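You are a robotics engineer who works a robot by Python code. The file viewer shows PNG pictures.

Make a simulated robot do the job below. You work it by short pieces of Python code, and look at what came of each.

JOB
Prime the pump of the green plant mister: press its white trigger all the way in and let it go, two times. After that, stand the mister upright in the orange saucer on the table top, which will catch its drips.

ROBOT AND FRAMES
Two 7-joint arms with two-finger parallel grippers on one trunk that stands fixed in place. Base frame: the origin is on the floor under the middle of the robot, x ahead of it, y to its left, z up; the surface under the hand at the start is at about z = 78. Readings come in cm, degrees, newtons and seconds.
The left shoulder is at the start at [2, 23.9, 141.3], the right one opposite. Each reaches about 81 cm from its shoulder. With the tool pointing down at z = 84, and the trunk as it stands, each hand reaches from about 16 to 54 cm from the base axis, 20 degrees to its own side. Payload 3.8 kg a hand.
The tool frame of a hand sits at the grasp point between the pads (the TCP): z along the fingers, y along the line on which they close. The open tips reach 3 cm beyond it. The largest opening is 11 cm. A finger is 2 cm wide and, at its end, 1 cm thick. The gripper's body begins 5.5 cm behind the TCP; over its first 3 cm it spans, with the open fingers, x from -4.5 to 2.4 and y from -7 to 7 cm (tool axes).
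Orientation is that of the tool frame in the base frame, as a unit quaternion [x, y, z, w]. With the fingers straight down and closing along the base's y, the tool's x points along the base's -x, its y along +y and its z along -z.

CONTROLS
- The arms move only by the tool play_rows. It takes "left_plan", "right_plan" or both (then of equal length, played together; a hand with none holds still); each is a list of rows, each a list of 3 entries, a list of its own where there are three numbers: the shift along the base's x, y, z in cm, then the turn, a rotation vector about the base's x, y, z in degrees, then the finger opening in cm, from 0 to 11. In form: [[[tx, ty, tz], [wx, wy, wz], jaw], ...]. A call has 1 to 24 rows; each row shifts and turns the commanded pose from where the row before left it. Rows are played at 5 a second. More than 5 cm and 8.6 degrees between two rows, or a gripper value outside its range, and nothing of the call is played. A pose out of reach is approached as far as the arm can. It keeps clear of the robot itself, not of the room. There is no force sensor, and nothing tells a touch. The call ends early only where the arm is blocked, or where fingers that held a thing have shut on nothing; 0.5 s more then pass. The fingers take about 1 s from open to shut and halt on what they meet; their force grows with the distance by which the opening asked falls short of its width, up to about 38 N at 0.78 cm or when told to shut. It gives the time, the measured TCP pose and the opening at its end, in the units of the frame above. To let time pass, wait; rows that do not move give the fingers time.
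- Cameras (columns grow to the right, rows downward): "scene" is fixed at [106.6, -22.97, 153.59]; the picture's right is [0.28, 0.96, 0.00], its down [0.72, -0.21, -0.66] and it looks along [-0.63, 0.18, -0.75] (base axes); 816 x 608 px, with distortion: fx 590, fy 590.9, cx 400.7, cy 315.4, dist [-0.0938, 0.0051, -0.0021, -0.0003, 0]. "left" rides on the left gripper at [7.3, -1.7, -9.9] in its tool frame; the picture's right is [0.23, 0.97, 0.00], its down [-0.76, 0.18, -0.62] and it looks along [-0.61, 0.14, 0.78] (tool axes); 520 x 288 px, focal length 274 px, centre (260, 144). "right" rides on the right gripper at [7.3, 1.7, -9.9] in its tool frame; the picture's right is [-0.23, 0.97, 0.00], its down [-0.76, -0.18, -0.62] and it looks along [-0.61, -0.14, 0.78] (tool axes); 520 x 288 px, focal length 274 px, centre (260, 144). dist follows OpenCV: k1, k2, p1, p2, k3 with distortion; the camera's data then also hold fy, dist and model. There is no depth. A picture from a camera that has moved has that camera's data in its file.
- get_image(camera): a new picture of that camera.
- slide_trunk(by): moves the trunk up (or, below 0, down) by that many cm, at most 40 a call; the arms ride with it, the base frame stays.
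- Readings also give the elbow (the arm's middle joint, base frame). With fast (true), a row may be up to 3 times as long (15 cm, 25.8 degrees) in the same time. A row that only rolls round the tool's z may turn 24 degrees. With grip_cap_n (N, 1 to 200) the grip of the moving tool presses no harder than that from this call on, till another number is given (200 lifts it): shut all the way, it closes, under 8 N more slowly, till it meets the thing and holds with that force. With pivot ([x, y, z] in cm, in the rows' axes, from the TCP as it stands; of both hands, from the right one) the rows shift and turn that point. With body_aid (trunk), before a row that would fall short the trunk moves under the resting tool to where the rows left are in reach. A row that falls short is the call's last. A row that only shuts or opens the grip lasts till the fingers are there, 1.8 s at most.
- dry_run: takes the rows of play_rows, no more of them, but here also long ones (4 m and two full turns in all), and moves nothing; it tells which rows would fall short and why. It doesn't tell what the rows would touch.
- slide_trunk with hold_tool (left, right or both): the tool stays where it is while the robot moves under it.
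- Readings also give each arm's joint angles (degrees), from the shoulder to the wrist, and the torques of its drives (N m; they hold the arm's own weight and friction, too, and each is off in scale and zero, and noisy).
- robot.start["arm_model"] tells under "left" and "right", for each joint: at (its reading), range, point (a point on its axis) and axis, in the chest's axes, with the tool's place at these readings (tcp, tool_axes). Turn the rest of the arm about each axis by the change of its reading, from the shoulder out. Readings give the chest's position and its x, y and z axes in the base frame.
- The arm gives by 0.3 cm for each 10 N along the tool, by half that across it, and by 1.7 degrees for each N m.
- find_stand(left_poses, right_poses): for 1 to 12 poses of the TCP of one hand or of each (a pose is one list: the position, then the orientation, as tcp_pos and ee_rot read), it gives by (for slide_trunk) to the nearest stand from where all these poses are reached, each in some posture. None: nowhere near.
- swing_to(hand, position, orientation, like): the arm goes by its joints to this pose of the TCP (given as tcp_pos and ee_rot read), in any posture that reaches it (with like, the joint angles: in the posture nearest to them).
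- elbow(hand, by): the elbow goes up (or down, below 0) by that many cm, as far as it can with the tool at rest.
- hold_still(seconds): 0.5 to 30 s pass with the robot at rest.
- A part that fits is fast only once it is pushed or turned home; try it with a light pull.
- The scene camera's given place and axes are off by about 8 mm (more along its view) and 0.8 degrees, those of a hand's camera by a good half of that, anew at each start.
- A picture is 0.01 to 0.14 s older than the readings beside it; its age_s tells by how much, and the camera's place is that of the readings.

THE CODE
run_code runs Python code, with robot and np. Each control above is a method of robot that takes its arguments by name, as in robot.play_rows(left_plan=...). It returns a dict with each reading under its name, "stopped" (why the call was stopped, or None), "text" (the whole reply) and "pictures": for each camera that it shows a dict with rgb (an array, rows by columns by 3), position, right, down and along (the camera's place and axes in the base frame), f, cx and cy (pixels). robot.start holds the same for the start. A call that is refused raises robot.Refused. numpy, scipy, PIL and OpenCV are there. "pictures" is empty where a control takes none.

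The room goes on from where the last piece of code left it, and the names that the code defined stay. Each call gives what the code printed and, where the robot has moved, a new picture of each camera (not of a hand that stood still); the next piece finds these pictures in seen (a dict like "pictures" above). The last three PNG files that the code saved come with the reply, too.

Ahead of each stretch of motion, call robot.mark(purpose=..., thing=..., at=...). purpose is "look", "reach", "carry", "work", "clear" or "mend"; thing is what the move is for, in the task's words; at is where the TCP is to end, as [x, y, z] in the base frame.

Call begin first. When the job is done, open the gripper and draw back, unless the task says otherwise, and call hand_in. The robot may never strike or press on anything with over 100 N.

Request:
begin()

```text
The code runs in /workdir/runs/start0.
time: 0.0
left_tcp_pos: [46.27, 14.73, 113.92]
left_ee_rot: [0.001, 1.0, -0.001, 0.0]
left_opening: 11.01
left_joint angles: [57.2, 28.9, -59.0, 95.7, 62.2, -104.7, 55.2]
left_joint torques: [13.51, 0.62, 6.83, 1.51, 0.05, -0.15, 0.05]
left_elbow: [27.75, 37.28, 126.51]
right_tcp_pos: [49.71, -24.77, 111.03]
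right_ee_rot: [0.0, 1.0, 0.0, 0.0]
right_opening: 11.0
right_joint angles: [60.5, 40.0, -65.3, 87.2, -112.4, 93.3, -138.4]
right_joint torques: [15.4, 2.16, 6.51, 1.86, -0.02, -0.12, 0.0]
right_elbow: [25.41, -42.25, 129.39]
trunk travel left (down, up): [-51.0, 6.0]
chest position: [-0.04, -0.02, 141.32]
chest axes: [[1.0, 0.0, 0.0], [0.0, 1.0, 0.0], [0.0, 0.0, 1.0]]
at 0 s; pictures: scene, right, left
```

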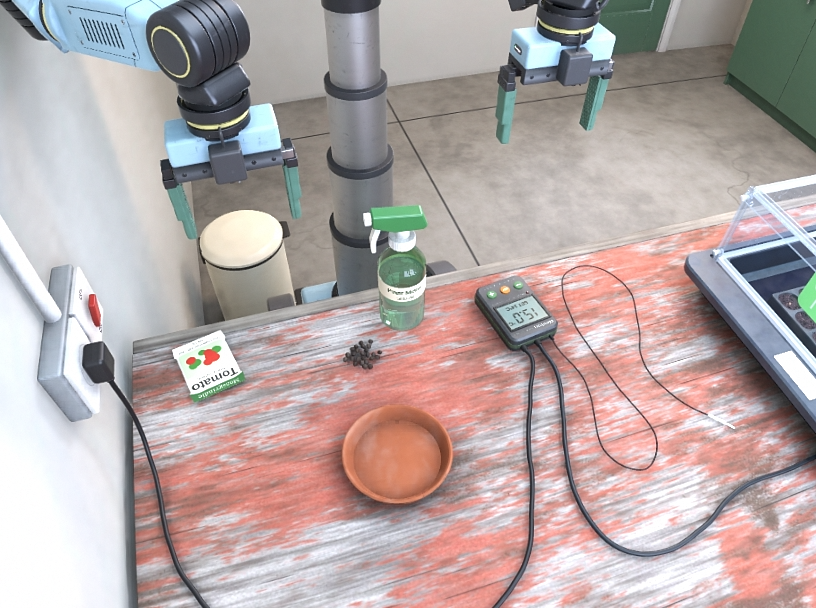

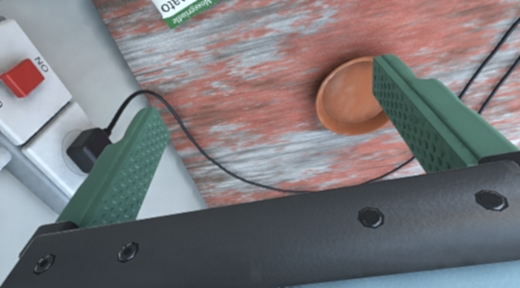

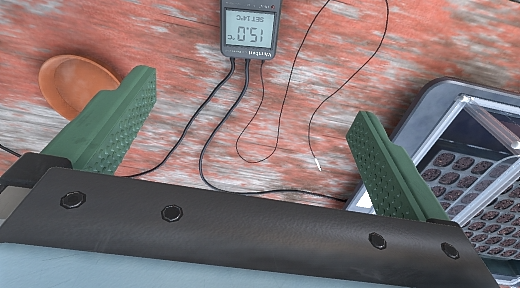

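```python
import numpy as np, cv2
from PIL import Image
st=robot.start
print(st.keys())
for k,v in st.items():
    if k not in('pictures',): print(k, v)
for c,p in st['pictures'].items():
    print(c,{k:v for k,v in p.items() if k!='rgb'})
im=st['pictures']['scene']['rgb']
Image.fromarray(im).crop((330,185,470,345)).resize((980,1120),Image.BICUBIC).save('a.png')
Image.fromarray(im).crop((320,320,480,520)).resize((960,1200),Image.BICUBIC).save('b.png')
```

```text
dict_keys(['stopped', 'text', 'time', 'left_tcp_pos', 'left_ee_rot', 'left_opening', 'left_joint angles', 'left_joint torques', 'left_elbow', 'right_tcp_pos', 'right_ee_rot', 'right_opening', 'right_joint angles', 'right_joint torques', 'right_elbow', 'trunk travel left (down, up)', 'chest position', 'chest axes', 'pictures', 'arm_model'])
stopped None
text time: 0.0
left_tcp_pos: [46.27, 14.73, 113.92]
left_ee_rot: [0.001, 1.0, -0.001, 0.0]
left_opening: 11.01
left_joint angles: [57.2, 28.9, -59.0, 95.7, 62.2, -104.7, 55.2]
left_joint torques: [13.51, 0.62, 6.83, 1.51, 0.05, -0.15, 0.05]
left_elbow: [27.75, 37.28, 126.51]
right_tcp_pos: [49.71, -24.77, 111.03]
right_ee_rot: [0.0, 1.0, 0.0, 0.0]
right_opening: 11.0
right_joint angles: [60.5, 40.0, -65.3, 87.2, -112.4, 93.3, -138.4]
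right_joint torques: [15.4, 2.16, 6.51, 1.86, -0.02, -0.12, 0.0]
right_elbow: [25.41, -42.25, 129.39]
trunk travel left (down, up): [-51.0, 6.0]
chest position: [-0.04, -0.02, 141.32]
chest axes: [[1.0, 0.0, 0.0], [0.0, 1.0, 0.0], [0.0, 0.0, 1.0]]
time 0.0
left_tcp_pos [46.27, 14.73, 113.92]
left_ee_rot [0.001, 1.0, -0.001, 0.0]
left_opening 11.01
left_joint angles [57.2, 28.9, -59.0, 95.7, 62.2, -104.7, 55.2]
left_joint torques [13.51, 0.62, 6.83, 1.51, 0.05, -0.15, 0.05]
left_elbow [27.75, 37.28, 126.51]
right_tcp_pos [49.71, -24.77, 111.03]
right_ee_rot [0.0, 1.0, 0.0, 0.0]
right_opening 11.0
right_joint angles [60.5, 40.0, -65.3, 87.2, -112.4, 93.3, -138.4]
right_joint torques [15.4, 2.16, 6.51, 1.86, -0.02, -0.12, 0.0]
right_elbow [25.41, -42.25, 129.39]
trunk travel left (down, up) [-51.0, 6.0]
chest position [-0.04, -0.02, 141.32]
chest axes [[1.0, 0.0, 0.0], [0.0, 1.0, 0.0], [0.0, 0.0, 1.0]]
arm_model {'left': {'at': [57.18, 28.89, -58.97, 95.67, 62.2, -104.65, 55.23], 'range': [[-66.0, 170.0], [-23.0, 147.0], [-147.0, 147.0], [2.0, 144.0], [-164.0, 164.0], [-115.0, 115.0], [-172.0, 172.0]], 'point': [[2.0, 16.98, 0.0], [2.0, 23.88, 0.0], [9.12, 28.55, -4.59], [27.58, 37.24, -14.68], [35.18, 30.87, -13.59], [46.34, 14.8, -8.44], [46.34, 14.79, -13.94]], 'axis': [[0.0, -1.0, 0.0], [0.5419, 0.0, 0.8404], [-0.7359, -0.4831, 0.4745], [-0.2551, -0.4513, -0.8551], [-0.5514, 0.7944, -0.2547], [-0.8216, -0.5701, 0.0006], [-0.0005, 0.0018, 1.0]], 'slides': [False, False, False, False, False, False, False], 'tcp': [46.35, 14.76, -27.44], 'tool_axes': [[-1.0, 0.0002, -0.0005], [0.0002, 1.0, -0.0018], [0.0005, -0.0018, -1.0]]}, 'right': {'at': [60.51, 40.0, -65.3, 87.17, -112.4, 93.29, -138.35], 'range': [[-66.0, 170.0], [-23.0, 147.0], [-147.0, 147.0], [2.0, 144.0], [-164.0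, 164.0], [-115.0, 115.0], [-172.0, 172.0]], 'point': [[2.0, -16.98, 0.0], [2.0, -23.88, 0.0], [8.45, -30.1, -3.65], [25.61, -42.55, -11.93], [34.58, -38.23, -12.51], [49.68, -24.81, -11.35], [49.68, -24.81, -16.85]], 'axis': [[0.0, -1.0, 0.0], [-0.4923, 0.0, -0.8704], [0.6668, -0.6428, -0.3771], [0.2135, -0.3201, 0.923], [0.7461, 0.6633, 0.0575], [-0.6644, 0.7473, 0.0], [0.0001, 0.0001, -1.0]], 'slides': [False, False, False, False, False, False, False], 'tcp': [49.68, -24.8, -30.35], 'tool_axes': [[-1.0, 0.0001, -0.0001], [0.0001, 1.0, 0.0001], [0.0001, 0.0001, -1.0]]}}
scene {'position': array([106.6 , -22.97, 153.59]), 'right': array([0.2771, 0.9608, 0.    ]), 'down': array([ 0.7213, -0.208 , -0.6606]), 'along': array([-0.6348,  0.1831, -0.7507]), 'f': 590.0, 'cx': 400.7, 'cy': 315.4, 'fy': 590.9, 'dist': array([-0.0938,  0.0051, -0.0021, -0.0003,  0.    ]), 'model': 'radial', 'age_s': 0.035}
right {'position': array([ 42.37, -23.19, 120.89]), 'right': array([ 2.274e-01,  9.738e-01, -8.000e-04]), 'down': array([ 0.7619, -0.1774,  0.6229]), 'along': array([ 0.6064, -0.1422, -0.7823]), 'f': 273.6, 'cx': 260.0, 'cy': 144.0, 'age_s': 0.042}
left {'position': array([ 39.07,  12.97, 123.78]), 'right': array([-0.2278,  0.9737, -0.0025]), 'down': array([0.7613, 0.1798, 0.623 ]), 'along': array([ 0.607 ,  0.14  , -0.7822]), 'f': 273.6, 'cx': 260.0, 'cy': 144.0, 'age_s': 0.03}
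at 0 s; pictures: a.png, b.png
```

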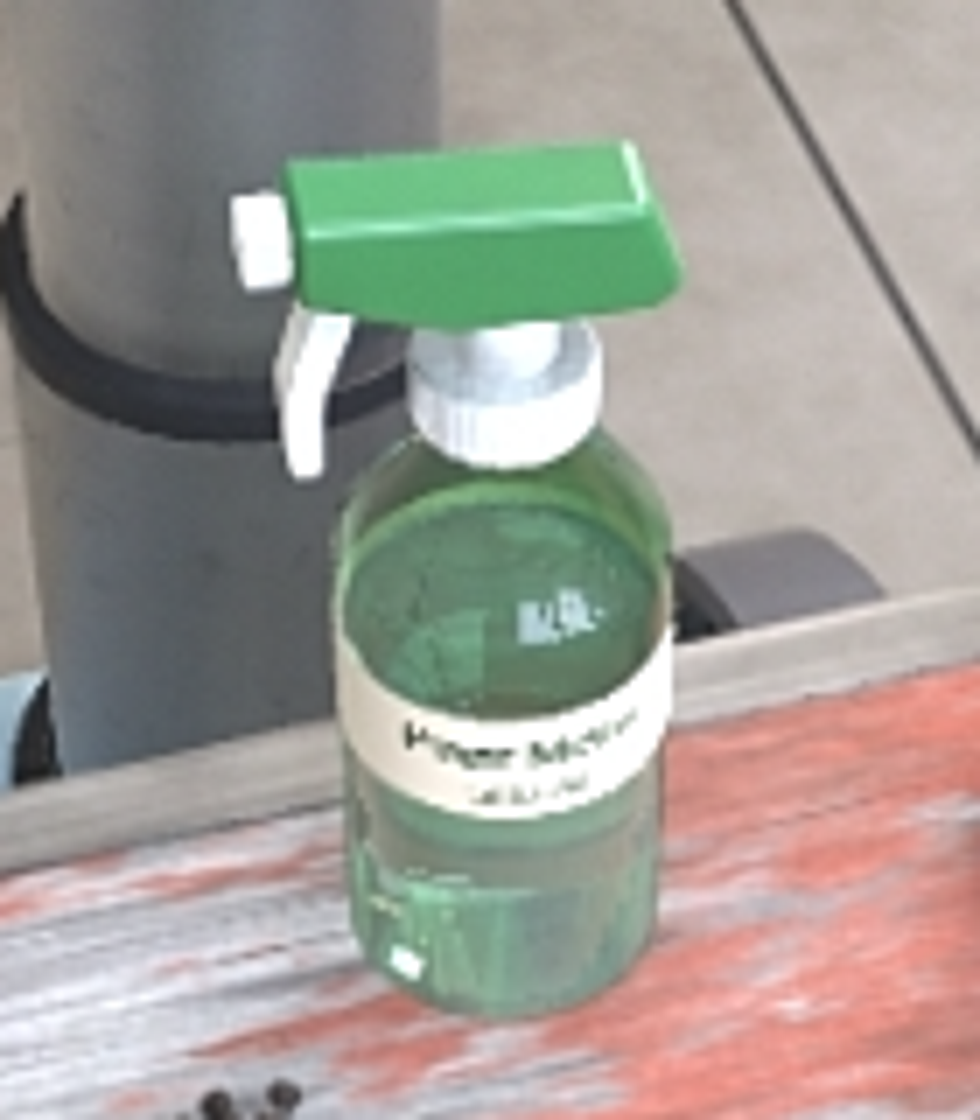

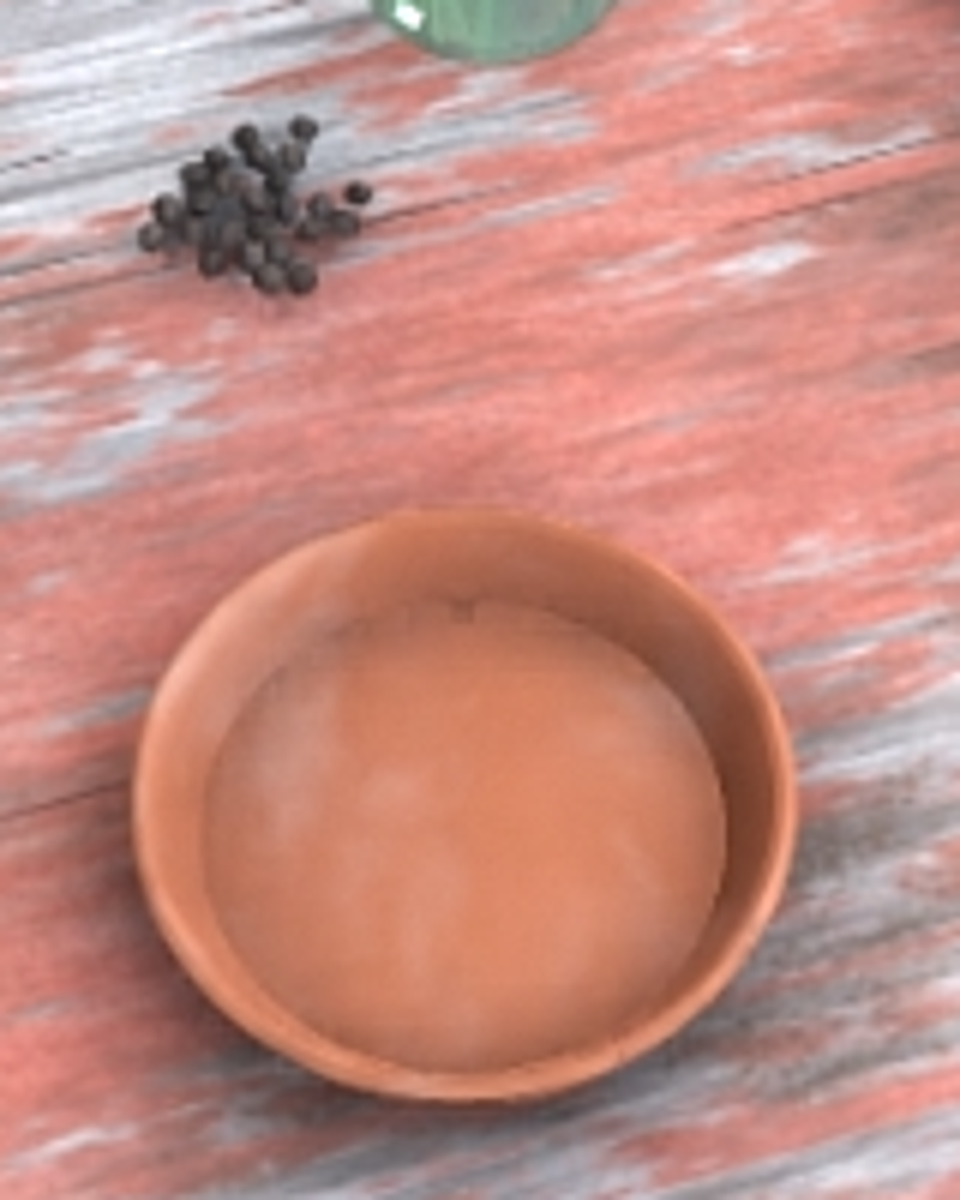

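```python
from scipy.spatial.transform import Rotation as R
def ray(p,u,v):
    if 'dist' in p:
        K=np.array([[p['f'],0,p['cx']],[0,p['fy'],p['cy']],[0,0,1.]])
        x,y=cv2.undistortPoints(np.array([[[u,v]]],float),K,np.array(p['dist'],float))[0,0]
    else:
        x,y=(u-p['cx'])/p['f'],(v-p['cy'])/p['f']
    d=np.array(p['along'])+x*np.array(p['right'])+y*np.array(p['down'])
    return np.array(p['position'],float),d/np.linalg.norm(d)
def onz(p,u,v,z):
    o,d=ray(p,u,v); return o+d*(z-o[2])/d[2]
def proj(p,X):
    X=np.atleast_2d(np.array(X,float))-p['position']
    c=np.stack([X@p['right'],X@p['down'],X@p['along']],1)
    if 'dist' in p:
        K=np.array([[p['f'],0,p['cx']],[0,p['fy'],p['cy']],[0,0,1.]])
        return cv2.projectPoints(c,np.zeros(3),np.zeros(3),K,np.array(p['dist'],float))[0][:,0]
    return np.stack([p['cx']+p['f']*c[:,0]/c[:,2],p['cy']+p['f']*c[:,1]/c[:,2]],1)
def tri(*obs):
    A=np.zeros((3,3));b=np.zeros(3);rs=[ray(*o) for o in obs]
    for o,d in rs:
        M=np.eye(3)-np.outer(d,d);A+=M;b+=M@o
    X=np.linalg.solve(A,b)
    return X,[np.linalg.norm(np.cross(X-o,d)) for o,d in rs]
np.set_printoptions(precision=2,suppress=True)
P0=st['pictures'];S=P0['scene']
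A=lambda x,y:(330+x/7-.5,185+y/7-.5)
B=lambda x,y:(320+x/6-.5,320+y/6-.5)
print('bottle front bottom',onz(S,*A(505,1020),78),'sides',onz(S,*A(352,915),78),onz(S,*A(660,915),78))
for z in (78,79,80,81):
    print(z,[onz(S,*B(*q),z) for q in [(133,815),(798,800),(465,508),(465,1105)]])
for c in ('left','right'):
    Image.fromarray(P0[c]['rgb']).resize((1560,864),Image.BICUBIC).save(c+'.png')
for h in ('left','right'):
    t=np.array(st[h+'_tcp_pos'])
    print(h,proj(S,[t+[0,5.5,-3],t+[0,-5.5,-3],t+[0,6,-3],t+[0,-6,-3]]))
Image.fromarray(im).crop((140,0,640,260)).resize((1500,780),Image.BICUBIC).save('a.png')
```

```text
bottle front bottom [45.89 -5.29 78.  ] sides [41.65 -7.95 78.  ] [43.73 -0.73 78.  ]
78 [array([ 65.78, -19.92,  78.  ]), array([69.76, -4.66, 78.  ]), array([ 59.67, -10.01,  78.  ]), array([ 74.91, -14.34,  78.  ])]
79 [array([ 66.32, -19.96,  79.  ]), array([70.25, -4.9 , 79.  ]), array([ 60.29, -10.19,  79.  ]), array([ 75.33, -14.46,  79.  ])]
80 [array([ 66.86, -20.  ,  80.  ]), array([70.74, -5.15, 80.  ]), array([ 60.91, -10.36,  80.  ]), array([ 75.75, -14.57,  80.  ])]
81 [array([ 67.4 , -20.04,  81.  ]), array([71.23, -5.39, 81.  ]), array([ 61.53, -10.53,  81.  ]), array([ 76.17, -14.69,  81.  ])]
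left [[584.39 134.68]
 [509.65 146.2 ]
 [587.66 134.19]
 [506.13 146.76]]
right [[299.68 218.32]
 [208.02 235.45]
 [303.76 217.57]
 [203.78 236.25]]
at 0 s; pictures: left.png, right.png, a.png
```

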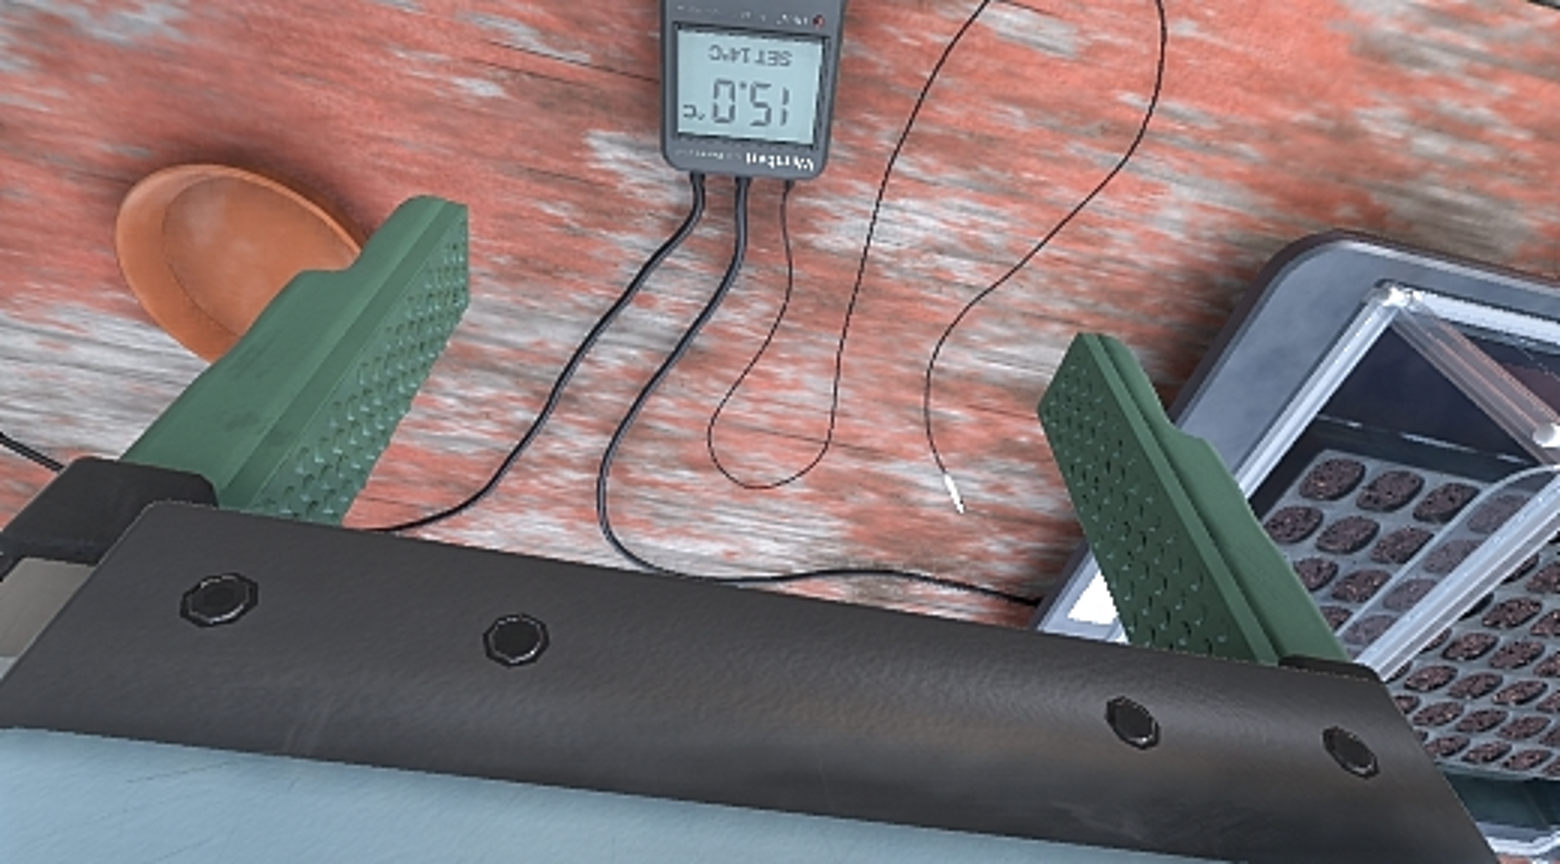

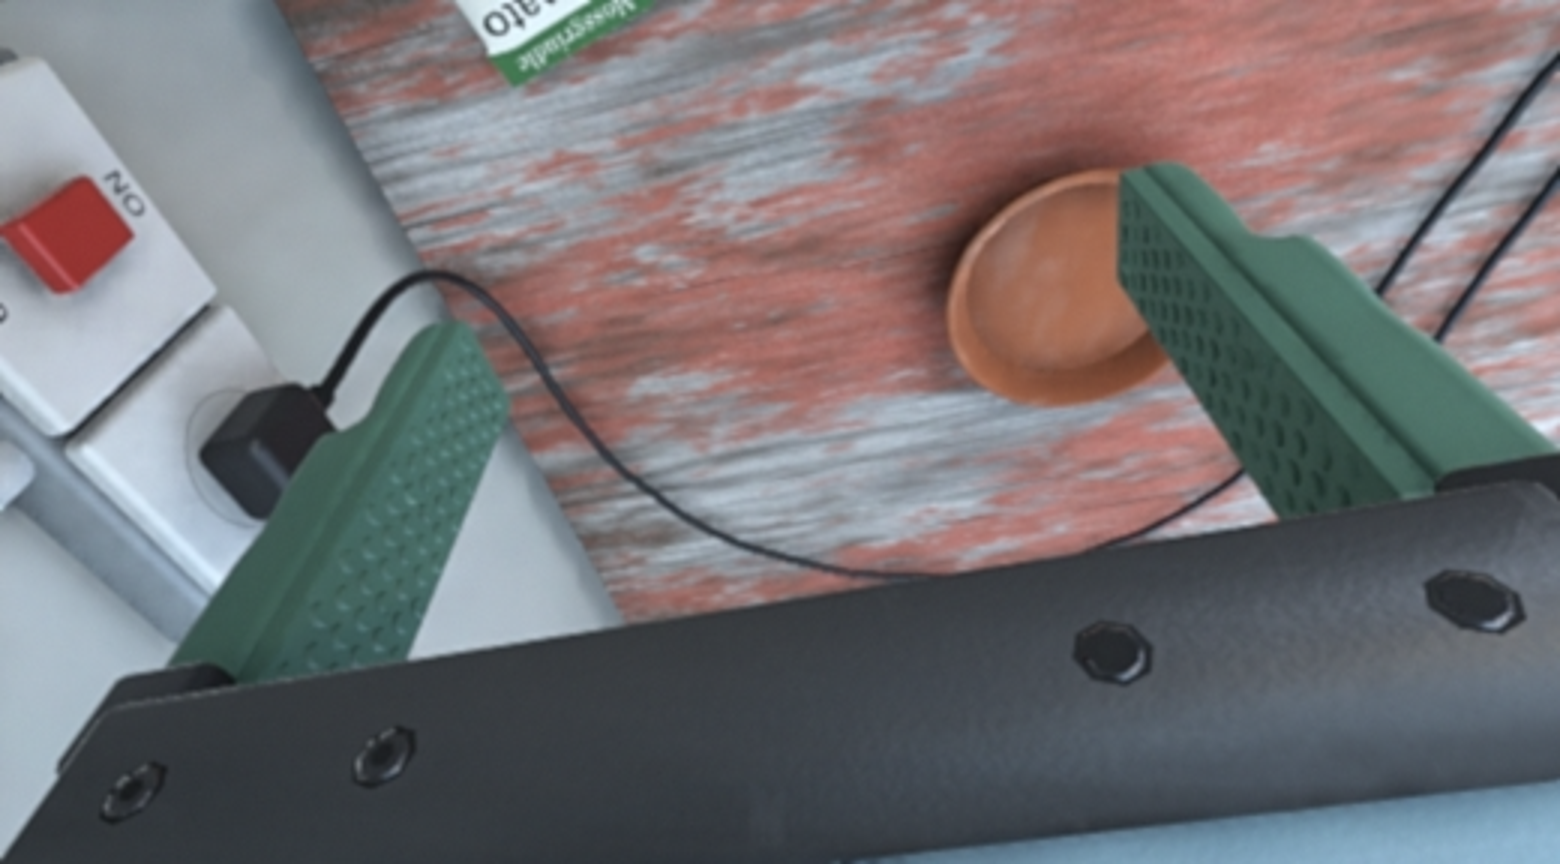

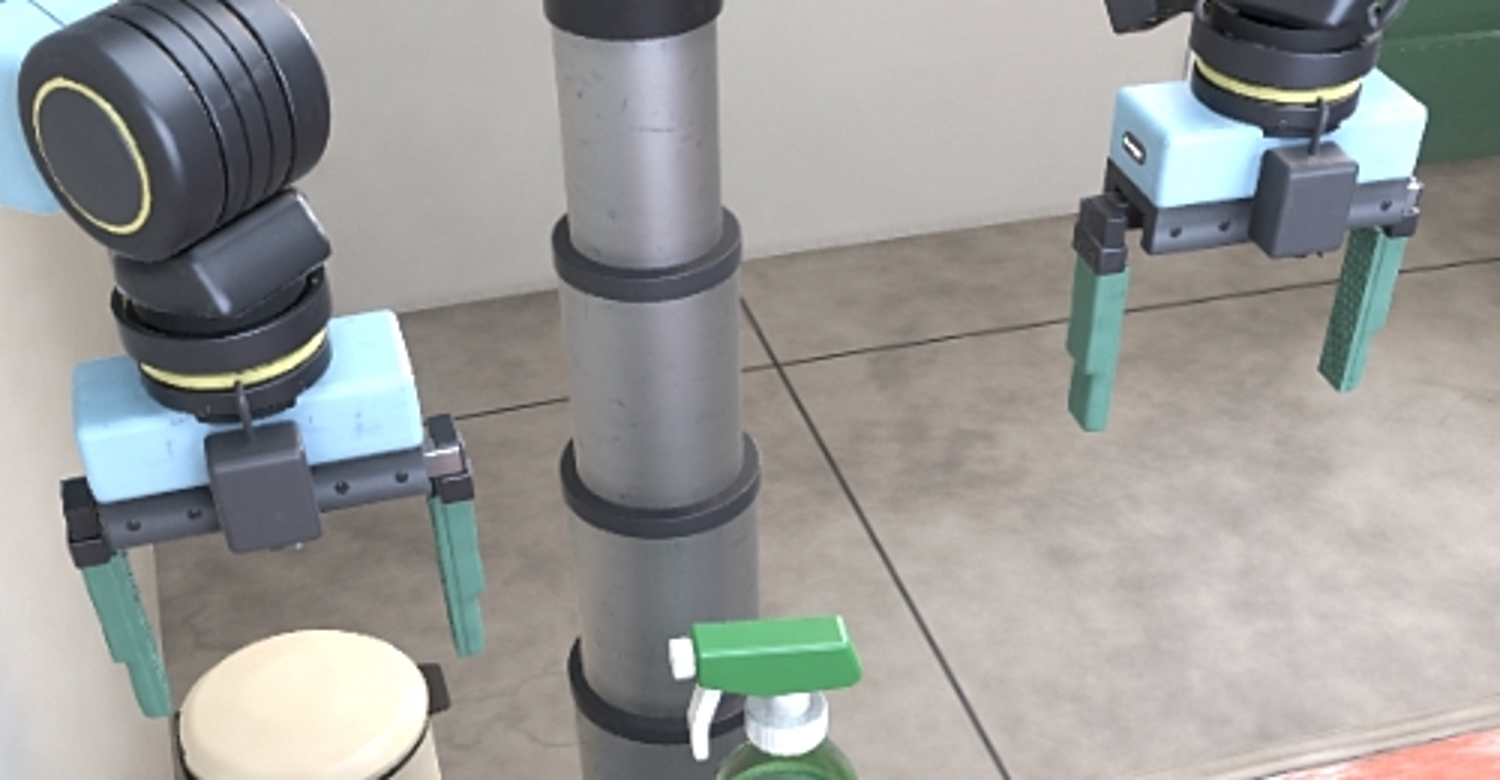

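```python
from PIL import ImageDraw
def crop(rgb,box,s,name=None,pts=None,grid=10):
    I=Image.fromarray(rgb).crop(box).resize(((box[2]-box[0])*s,(box[3]-box[1])*s),Image.BICUBIC)
    d=ImageDraw.Draw(I)
    if grid:
        for u in range(-(-box[0]//grid)*grid,box[2],grid):
            x=(u+.5-box[0])*s; d.line([x,0,x,8],fill=(255,0,0)); d.text((x+2,8),str(u),fill=(255,0,0))
        for v in range(-(-box[1]//grid)*grid,box[3],grid):
            y=(v+.5-box[1])*s; d.line([0,y,8,y],fill=(255,0,0)); d.text((10,y-5),str(v),fill=(255,0,0))
    if pts is not None:
        for u,v in pts:
            x=(u+.5-box[0])*s;y=(v+.5-box[1])*s; d.ellipse([x-1.5,y-1.5,x+1.5,y+1.5],fill=(255,0,255))
    if name: I.save(name)
    return I
def fingerpts(pos,q,op,zs=(3,)):
    Rm=R.from_quat(q).as_matrix()
    return np.array([np.array(pos)+Rm@[x,s*(op/2+y),z] for z in zs for s in(-1,1) for y in(0,1) for x in(-1,1)])
ims=[]
for h,boxes in (('right',[(175,210,215,250),(277,190,317,230)]),('left',[(485,115,525,155),(567,102,607,142)])):
    pp=proj(S,fingerpts(st[h+'_tcp_pos'],st[h+'_ee_rot'],11));print(h,pp)
    for b in boxes: ims.append(crop(im,b,14,pts=pp))
W=Image.new('RGB',(1120,1120))
for i,I in enumerate(ims): W.paste(I,((i%2)*560,(i//2)*560))
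W.save('a.png')
crop(im,(470,260,750,480),5,'b.png',grid=20)
crop(im,(30,250,270,430),5,'c.png',grid=20)
for q in [(133,343),(134,480),(136,600),(300,305),(600,243)]: print(q,onz(S,*q,78))
for q in [(275/3,0),(620/3,620/3)]: print(onz(P0['right'],*q,78))
```

```text
right [[208.54 240.86]
 [207.5  230.14]
 [199.98 242.5 ]
 [199.09 231.73]
 [301.05 223.46]
 [298.34 213.29]
 [309.28 221.93]
 [306.42 211.81]]
left [[512.65 150.23]
 [506.58 142.02]
 [505.53 151.34]
 [499.56 143.1 ]
 [587.93 138.73]
 [580.87 130.94]
 [594.49 137.74]
 [587.35 129.99]]
(133, 343) [ 36.24 -49.22  78.  ]
(134, 480) [ 61.88 -48.98  78.  ]
(136, 600) [ 78.7 -49.   78. ]
(300, 305) [ 35.53 -20.68  78.  ]
(600, 243) [35.49 37.75 78.  ]
[ 44.9  -48.24  78.  ]
[ 91.77 -48.18  78.  ]
at 0 s; pictures: a.png, b.png, c.png
```

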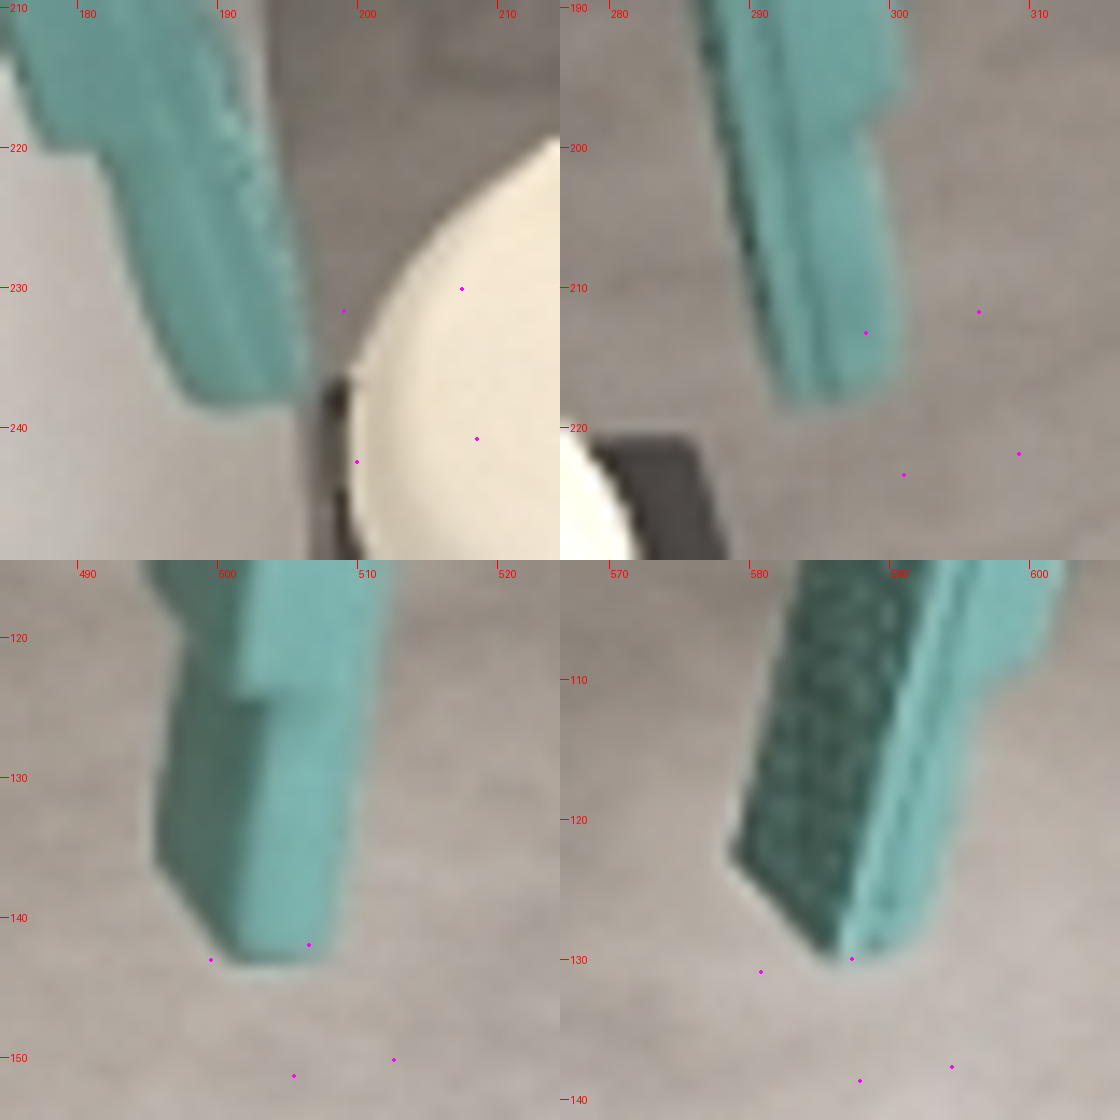

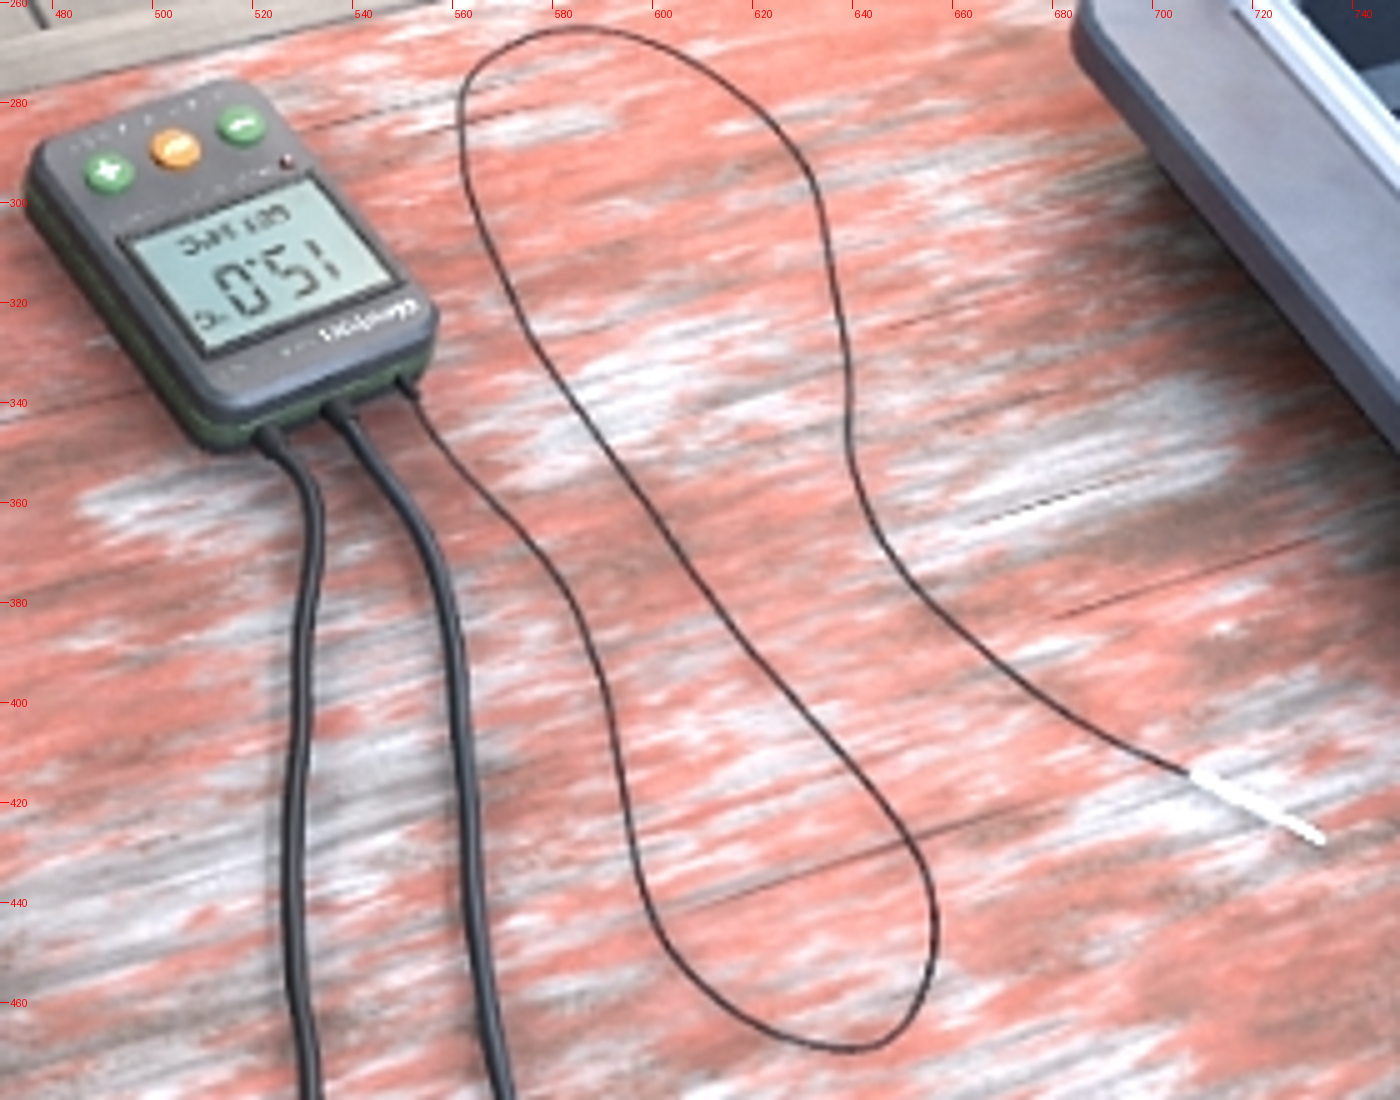

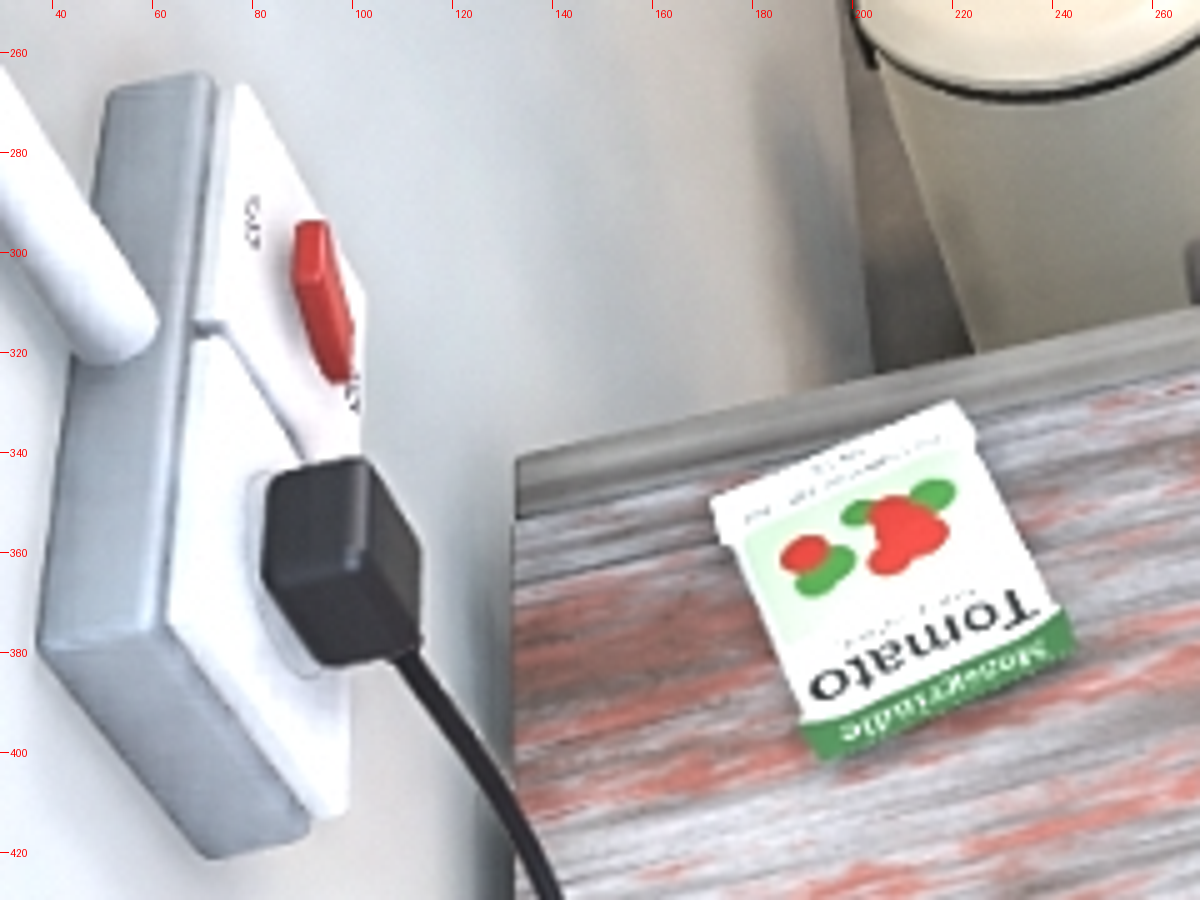

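```python
from scipy.optimize import least_squares
H3=lambda x,y:(x/3-.5,y/3-.5)
Bc=lambda x,y:(470+x/5-.5,260+y/5-.5)
Cc=lambda x,y:(30+x/5-.5,250+y/5-.5)
def adj(p,x):
    M=np.stack([p['right'],p['down'],p['along']],1)
    q=dict(p);q['position']=np.array(p['position'])+M@x[:3]
    M2=M@R.from_rotvec(np.radians(x[3:6])).as_matrix()
    q['right'],q['down'],q['along']=M2.T
    return q
def tp(r,h,v): return np.array(r[h+'_tcp_pos'])+R.from_quat(r[h+'_ee_rot']).apply(v)
known=[('scene',tp(st,'right',[-1,-5.5,3]),(196.5,237.8)),('scene',tp(st,'right',[-1,5.5,3]),(292.3,218.8)),
('scene',tp(st,'left',[-1,-5.5,3]),(508,143.2)),('scene',tp(st,'left',[-1,5.5,3]),(586,130.8)),('scene',tp(st,'left',[1,5.5,3]),(578.7,122.8)),
('left',tp(st,'left',[1,-5.5,3]),H3(468,205)),('left',tp(st,'left',[-1,-5.5,3]),H3(468,305)),('left',tp(st,'left',[1,5.5,3]),H3(1080,333)),('left',tp(st,'left',[-1,5.5,3]),H3(1037,410)),
('right',tp(st,'right',[1,-5.5,3]),H3(467,323)),('right',tp(st,'right',[-1,-5.5,3]),H3(510,402)),('right',tp(st,'right',[1,5.5,3]),H3(1119,172)),('right',tp(st,'right',[-1,5.5,3]),H3(1119,275))]
for c,X,uv in known: print(c,proj(P0[c],X)[0]-uv)
shared=[(('scene',Bc(131,243)),('left',H3(679,29))),(('scene',Bc(308,178)),('left',H3(824,41))),(('scene',Bc(393,281)),('left',H3(812,143))),(('scene',Bc(210,352)),('left',H3(677,133))),
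(('scene',Bc(1324,840)),('left',H3(962,512))),(('scene',Bc(1190,773)),('left',H3(947,476))),(('scene',Cc(820,760)),('right',H3(513,86))),(('scene',Cc(802,722)),('right',H3(491,56)))]
def circ(p,uv,c,r):
    X=onz(p,*uv,c[2]);return (np.hypot(*(X[:2]-c[:2]))-r)
rim=[('scene',B(*q)) for q in [(133,815),(798,800),(465,508),(465,1105),(230,590),(700,590),(230,1015),(700,1015)]]+[('left',H3(*q)) for q in [(116,240),(200,163),(140,180),(300,195),(150,312),(205,358),(355,243)]]+[('right',H3(*q)) for q in [(948,310),(1050,405),(1100,169),(985,225),(975,375),(1150,372)]]
def res(x):
    C={c:adj(P0[c],x[6*i:6*i+6]) for i,c in enumerate(('scene','left','right'))}
    r=list(x[:6]/[.6,.6,1,.6,.6,.6])+list(x[6:18]/.35)
    for c,X,uv in known: r+=list((proj(C[c],X)[0]-uv)/(.7 if c=='scene' else 1.5))
    for i,o in enumerate(shared):
        X,_=tri(*[(C[c],*uv) for c,uv in o])
        for c,uv in o: r+=list((proj(C[c],X)[0]-uv)/.6)
        if i>=4: r.append((X[2]-x[22]-.3)/.3)
    for c,uv in rim: r.append(circ(C[c],uv,x[18:21],x[21])/.15)
    r.append((x[22]-78)/.5)
    return np.array(r)
x0=np.r_[np.zeros(18),68,-12,81,7.6,78]
sol=least_squares(res,x0);cal=sol.x;print(cal[:18].reshape(3,6),cal[18:],sol.cost)
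S2=adj(S,cal[:6]);zt=cal[22]
print('bottle front bottom',onz(S2,*A(505,1020),zt),'sides',onz(S2,*A(352,915),zt),onz(S2,*A(660,915),zt))
for q in [(133,343),(134,480),(136,600),(300,305),(600,243)]: print(q,onz(S2,*q,zt))
```

```text
scene [12.04  3.06]
scene [8.75 4.66]
scene [4.65 7.03]
scene [1.93 7.93]
scene [2.17 8.14]
left [ 1.03 -5.53]
left [ 1.02 -3.3 ]
left [ 5.17 -3.07]
left [ 3.77 -0.06]
right [4.97 1.53]
right [5.87 3.71]
right [-4.49  7.73]
right [-4.94  8.64]
[[ 0.35  0.    1.83 -0.25  0.26  0.39]
 [ 0.14 -0.17 -0.33 -0.22  0.04  0.26]
 [-0.06  0.12  0.59 -0.26  0.34  0.49]] [ 68.69 -11.97  80.54   7.4   78.15] 17.934451599930945
bottle front bottom [46.7  -4.73 78.15] sides [42.55 -7.29 78.15] [44.65 -0.27 78.15]
(133, 343) [ 36.88 -47.55  78.15]
(134, 480) [ 61.87 -47.55  78.15]
(136, 600) [ 78.31 -47.73  78.15]
(300, 305) [ 36.47 -19.67  78.15]
(600, 243) [37.02 37.26 78.15]
at 0 s; pictures: none, as the robot has not moved
```

```python
base=[A(*q) for q in [(353,925),(375,968),(420,1003),(505,1021),(590,1003),(635,970),(659,920)]]
Xs=np.array([onz(S2,*q,zt+.2) for q in base])
s=least_squares(lambda x:np.hypot(*(Xs[:,:2]-x[:2]).T)-x[2],[43,-4,3.6]);print(s.x,s.fun)
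c0=s.x[:2]
def onplane(p,uv,pt,n):
    o,d=ray(p,*uv);return o+d*((np.array(pt)-o)@n)/(d@n)
for z in (97,98,99,100):
    T=np.array([onz(S2,*A(*q),z) for q in [(288,160),(632,142),(648,207),(303,232)]]);d=T[1]-T[0]+T[2]-T[3]
    print(z,T.mean(0),np.degrees(np.arctan2(d[1],d[0])),np.linalg.norm(T[0]-T[3]),T[3]-T[0])
yaw=np.radians(-10);n=np.array([np.cos(yaw),np.sin(yaw),0]);t=np.array([-n[1],n[0],0]);C=np.r_[c0,0]
for name,q,off in [('collar top L',(408,355),0),('collar top R',(603,355),0),('collar bot L',(412,410),0),('collar bot R',(600,410),0),('stem L',(455,340),0),('stem R',(560,340),0),('trig tip',(305,478),.5),('trig tip front',(290,474),.5),('trig bend front',(285,395),.5),('trig bend back',(327,395),.5),('trig top front',(312,315),.5),('trig top back',(352,318),.5),('nozzle',(236,245),0),('head front top',(303,232),1.3),('head rear top',(648,207),1.3),('tail',(684,270),1.3),('tail bot',(660,305),1.3),('head front bot',(303,300),1.3),('head bot',(450,330),1.3),('shoulder L',(335,560),0),('shoulder R',(673,560),0),('label top',(505,720),3.6),('label bot',(505,818),3.6)]:
    X=onplane(S2,A(*q),C+off*n,n);print(name,round((X-C)@t,2),round(X[2],2))
```

```text
[43.38 -3.72  3.69] [-0.    0.    0.02 -0.02  0.    0.01 -0.01]
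97 [39.65 -3.43 97.  ] 78.95778555447829 2.4037943100343484 [ 2.39 -0.3   0.  ]
98 [40.84 -3.78 98.  ] 78.95778555447833 2.3602567145890796 [ 2.34 -0.29  0.  ]
99 [42.03 -4.12 99.  ] 78.95778555447833 2.316719119143818 [ 2.3  -0.29  0.  ]
100 [ 43.23  -4.46 100.  ] 78.95778555447832 2.273181523698549 [ 2.26 -0.28  0.  ]
collar top L -2.03 95.69
collar top R 2.03 95.28
collar bot L -1.97 94.17
collar bot R 2.0 93.76
stem L -1.05 96.0
stem R 1.13 95.78
trig tip -4.3 92.95
trig tip front -4.61 93.1
trig bend front -4.63 95.3
trig bend back -3.76 95.21
trig top front -4.0 97.39
trig top back -3.19 97.23
nozzle -5.43 98.93
head front top -4.15 100.21
head rear top 2.67 100.19
tail 3.44 98.51
tail bot 2.98 97.64
head front bot -4.21 98.48
head bot -1.28 97.41
shoulder L -3.71 90.03
shoulder R 3.69 89.2
label top -0.43 88.38
label bot -0.43 85.28
at 0 s; pictures: none, as the robot has not moved
```

```python
print('wall',onz(S2,204,322,0),onz(S2,197,250,0))
from scipy.spatial.transform import Slerp
def ori(head,tilt,roll=0):
    h,tl=np.radians([head,tilt])
    z=np.array([np.cos(h)*np.cos(tl),np.sin(h)*np.cos(tl),-np.sin(tl)]);y=np.array([-np.sin(h),np.cos(h),0]);x=np.cross(y,z)
    return R.from_matrix(np.stack([x,y,z],1))*R.from_rotvec([0,0,np.radians(roll)])
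def rows(ps,Rs,js):
    return [[list(map(float,np.array(ps[i+1])-ps[i])),list(map(float,np.degrees((Rs[i+1]*Rs[i].inv()).as_rotvec()))),float(js[i+1])] for i in range(len(ps)-1)]
p0=np.array(st['right_tcp_pos']);R0=R.from_quat(st['right_ee_rot'])
for tilt in (15,20,25,30):
    Q=ori(-11,tilt);zt_=Q.apply([0,0,1])
    poses=[list(np.array([43.4,-3.7,94.6])-8*zt_)+list(Q.as_quat()),[43.4,-3.7,94.6]+list(Q.as_quat()),[43.4,-3.7,86.5]+list(Q.as_quat()),[68.7,-12,87]+list(ori(0,tilt).as_quat())]
    print(tilt,robot.find_stand(right_poses=[list(map(float,p)) for p in poses])['text'])
Q=ori(-11,20);p1=np.array([35.5,-3.3,112])
N=16;s_=np.linspace(0,1,N+1);sl=Slerp([0,1],R.concatenate([R0,Q]))
pl=rows([p0+(p1-p0)*a for a in s_],[sl(a) for a in s_],[11]*(N+1))
r=robot.dry_run(right_plan=pl);print(r)
```

```text
wall [-38.11 -50.07   0.  ] [-75.95 -50.11   0.  ]
15 by: -40.0
20 by: -40.0
25 by: -40.0
30 by: -40.0
{'stopped': None, 'text': 'every row is in reach', 'every row is in reach': '', 'pictures': {}}
at 0 s; pictures: scene
```

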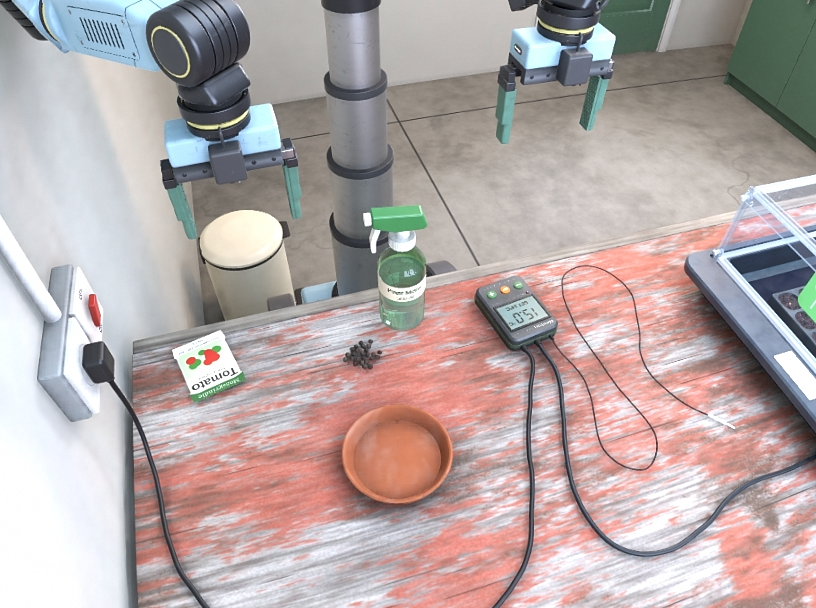

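```python
AM=st['arm_model']
def fk(h,q,chest=np.array([0,0,141.3])):
    m=AM[h];Rm=np.eye(3);T=np.zeros(3);pts=[];axs=[]
    for i in range(7):
        a=np.array(m['axis'][i]);a/=np.linalg.norm(a);p=np.array(m['point'][i])
        pts.append(Rm@p+T+chest);axs.append(Rm@a)
        Ri=R.from_rotvec(a*np.radians(q[i]-m['at'][i])).as_matrix()
        T=T+Rm@(p-Ri@p);Rm=Rm@Ri
    return Rm@np.array(m['tcp'])+T+chest,Rm@np.array(m['tool_axes']).T,np.array(pts),np.array(axs)
def ik(h,q,p,Q,chest):
    q=np.array(q,float);rg=np.array(AM[h]['range'])
    for it in range(60):
        x,Rm,pts,axs=fk(h,q,chest)
        e=np.r_[p-x,20*(Q*R.from_matrix(Rm).inv()).as_rotvec()]
        if np.linalg.norm(e)<.01:break
        J=np.r_[np.cross(axs,x-pts).T,20*axs.T]
        q=np.clip(q+np.degrees(J.T@np.linalg.solve(J@J.T+2*np.eye(6),e)),rg[:,0],rg[:,1])
    return q,np.linalg.norm(e),pts
m=AM['right'];pp=np.array(m['point']);print(np.linalg.norm(pp[3]-pp[1]),np.linalg.norm(pp[5]-pp[3]))
for tilt in (20,30):
  for nm,p,hd in [('pre',[35.5,-3.3,97],-11),('trig',[43.4,-3.7,94.6],-11),('body',[43.4,-3.7,87],-11),('s-11',[68.7,-12,88],-11),('s10',[68.7,-12,88],10),('s10hi',[68.7,-12,95],10),('s10n',[67.2,-12,88],10)]:
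    Q=ori(hd,tilt);print(tilt,nm,robot.find_stand(right_poses=[p+list(map(float,Q.as_quat()))])['text'])
for dz in (12,16,20,25):
    ps=[p0,p1,np.array([43.4,-3.7,94.6+dz]),np.array([43.4,-3.7,87+dz]),np.array([45,-3.7,93+dz]),np.array([68.7,-12,93+dz]),np.array([68.7,-12,87.5+dz])]
    Rs=[R0]+[ori(-11,20)]*4+[ori(5,20)]*2
    print(dz,robot.dry_run(right_plan=rows(ps,Rs,[11]*7))['text'])
```

```text
32.377861263523876 29.906669824639454
20 pre by: 0.0
20 trig by: -10.0
20 body by: -20.0
20 s-11 by: -40.0
20 s10 by: -40.0
20 s10hi by: -40.0
20 s10n by: -40.0
30 pre by: 0.0
30 trig by: -10.0
30 body by: -10.0
30 s-11 by: -40.0
30 s10 by: -40.0
30 s10hi by: -30.0
30 s10n by: -40.0
12 right hand would fall short: row 5, 6 (row 5: joint 3, 5 at its end (1 is at the shoulder); short by 16.7 cm and 11.0 degrees; another posture of the arm reaches the last pose; with body_aid the robot looks for a place from which the rows are in reach)
16 right hand would fall short: row 5, 6 (row 5: joint 3, 5 at its end (1 is at the shoulder); short by 13.6 cm and 9.0 degrees; another posture of the arm reaches the last pose; with body_aid the robot looks for a place from which the rows are in reach)
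20 right hand would fall short: row 5, 6 (row 5: joint 3, 5 at its end (1 is at the shoulder); short by 10.5 cm and 7.0 degrees; another posture of the arm reaches the last pose; with body_aid the robot looks for a place from which the rows are in reach)
25 right hand would fall short: row 5, 6 (row 5: joint 3, 5 at its end (1 is at the shoulder); short by 5.2 cm and 4.0 degrees; another posture of the arm reaches the last pose; with body_aid the robot looks for a place from which the rows are in reach)
at 0 s; pictures: scene
```

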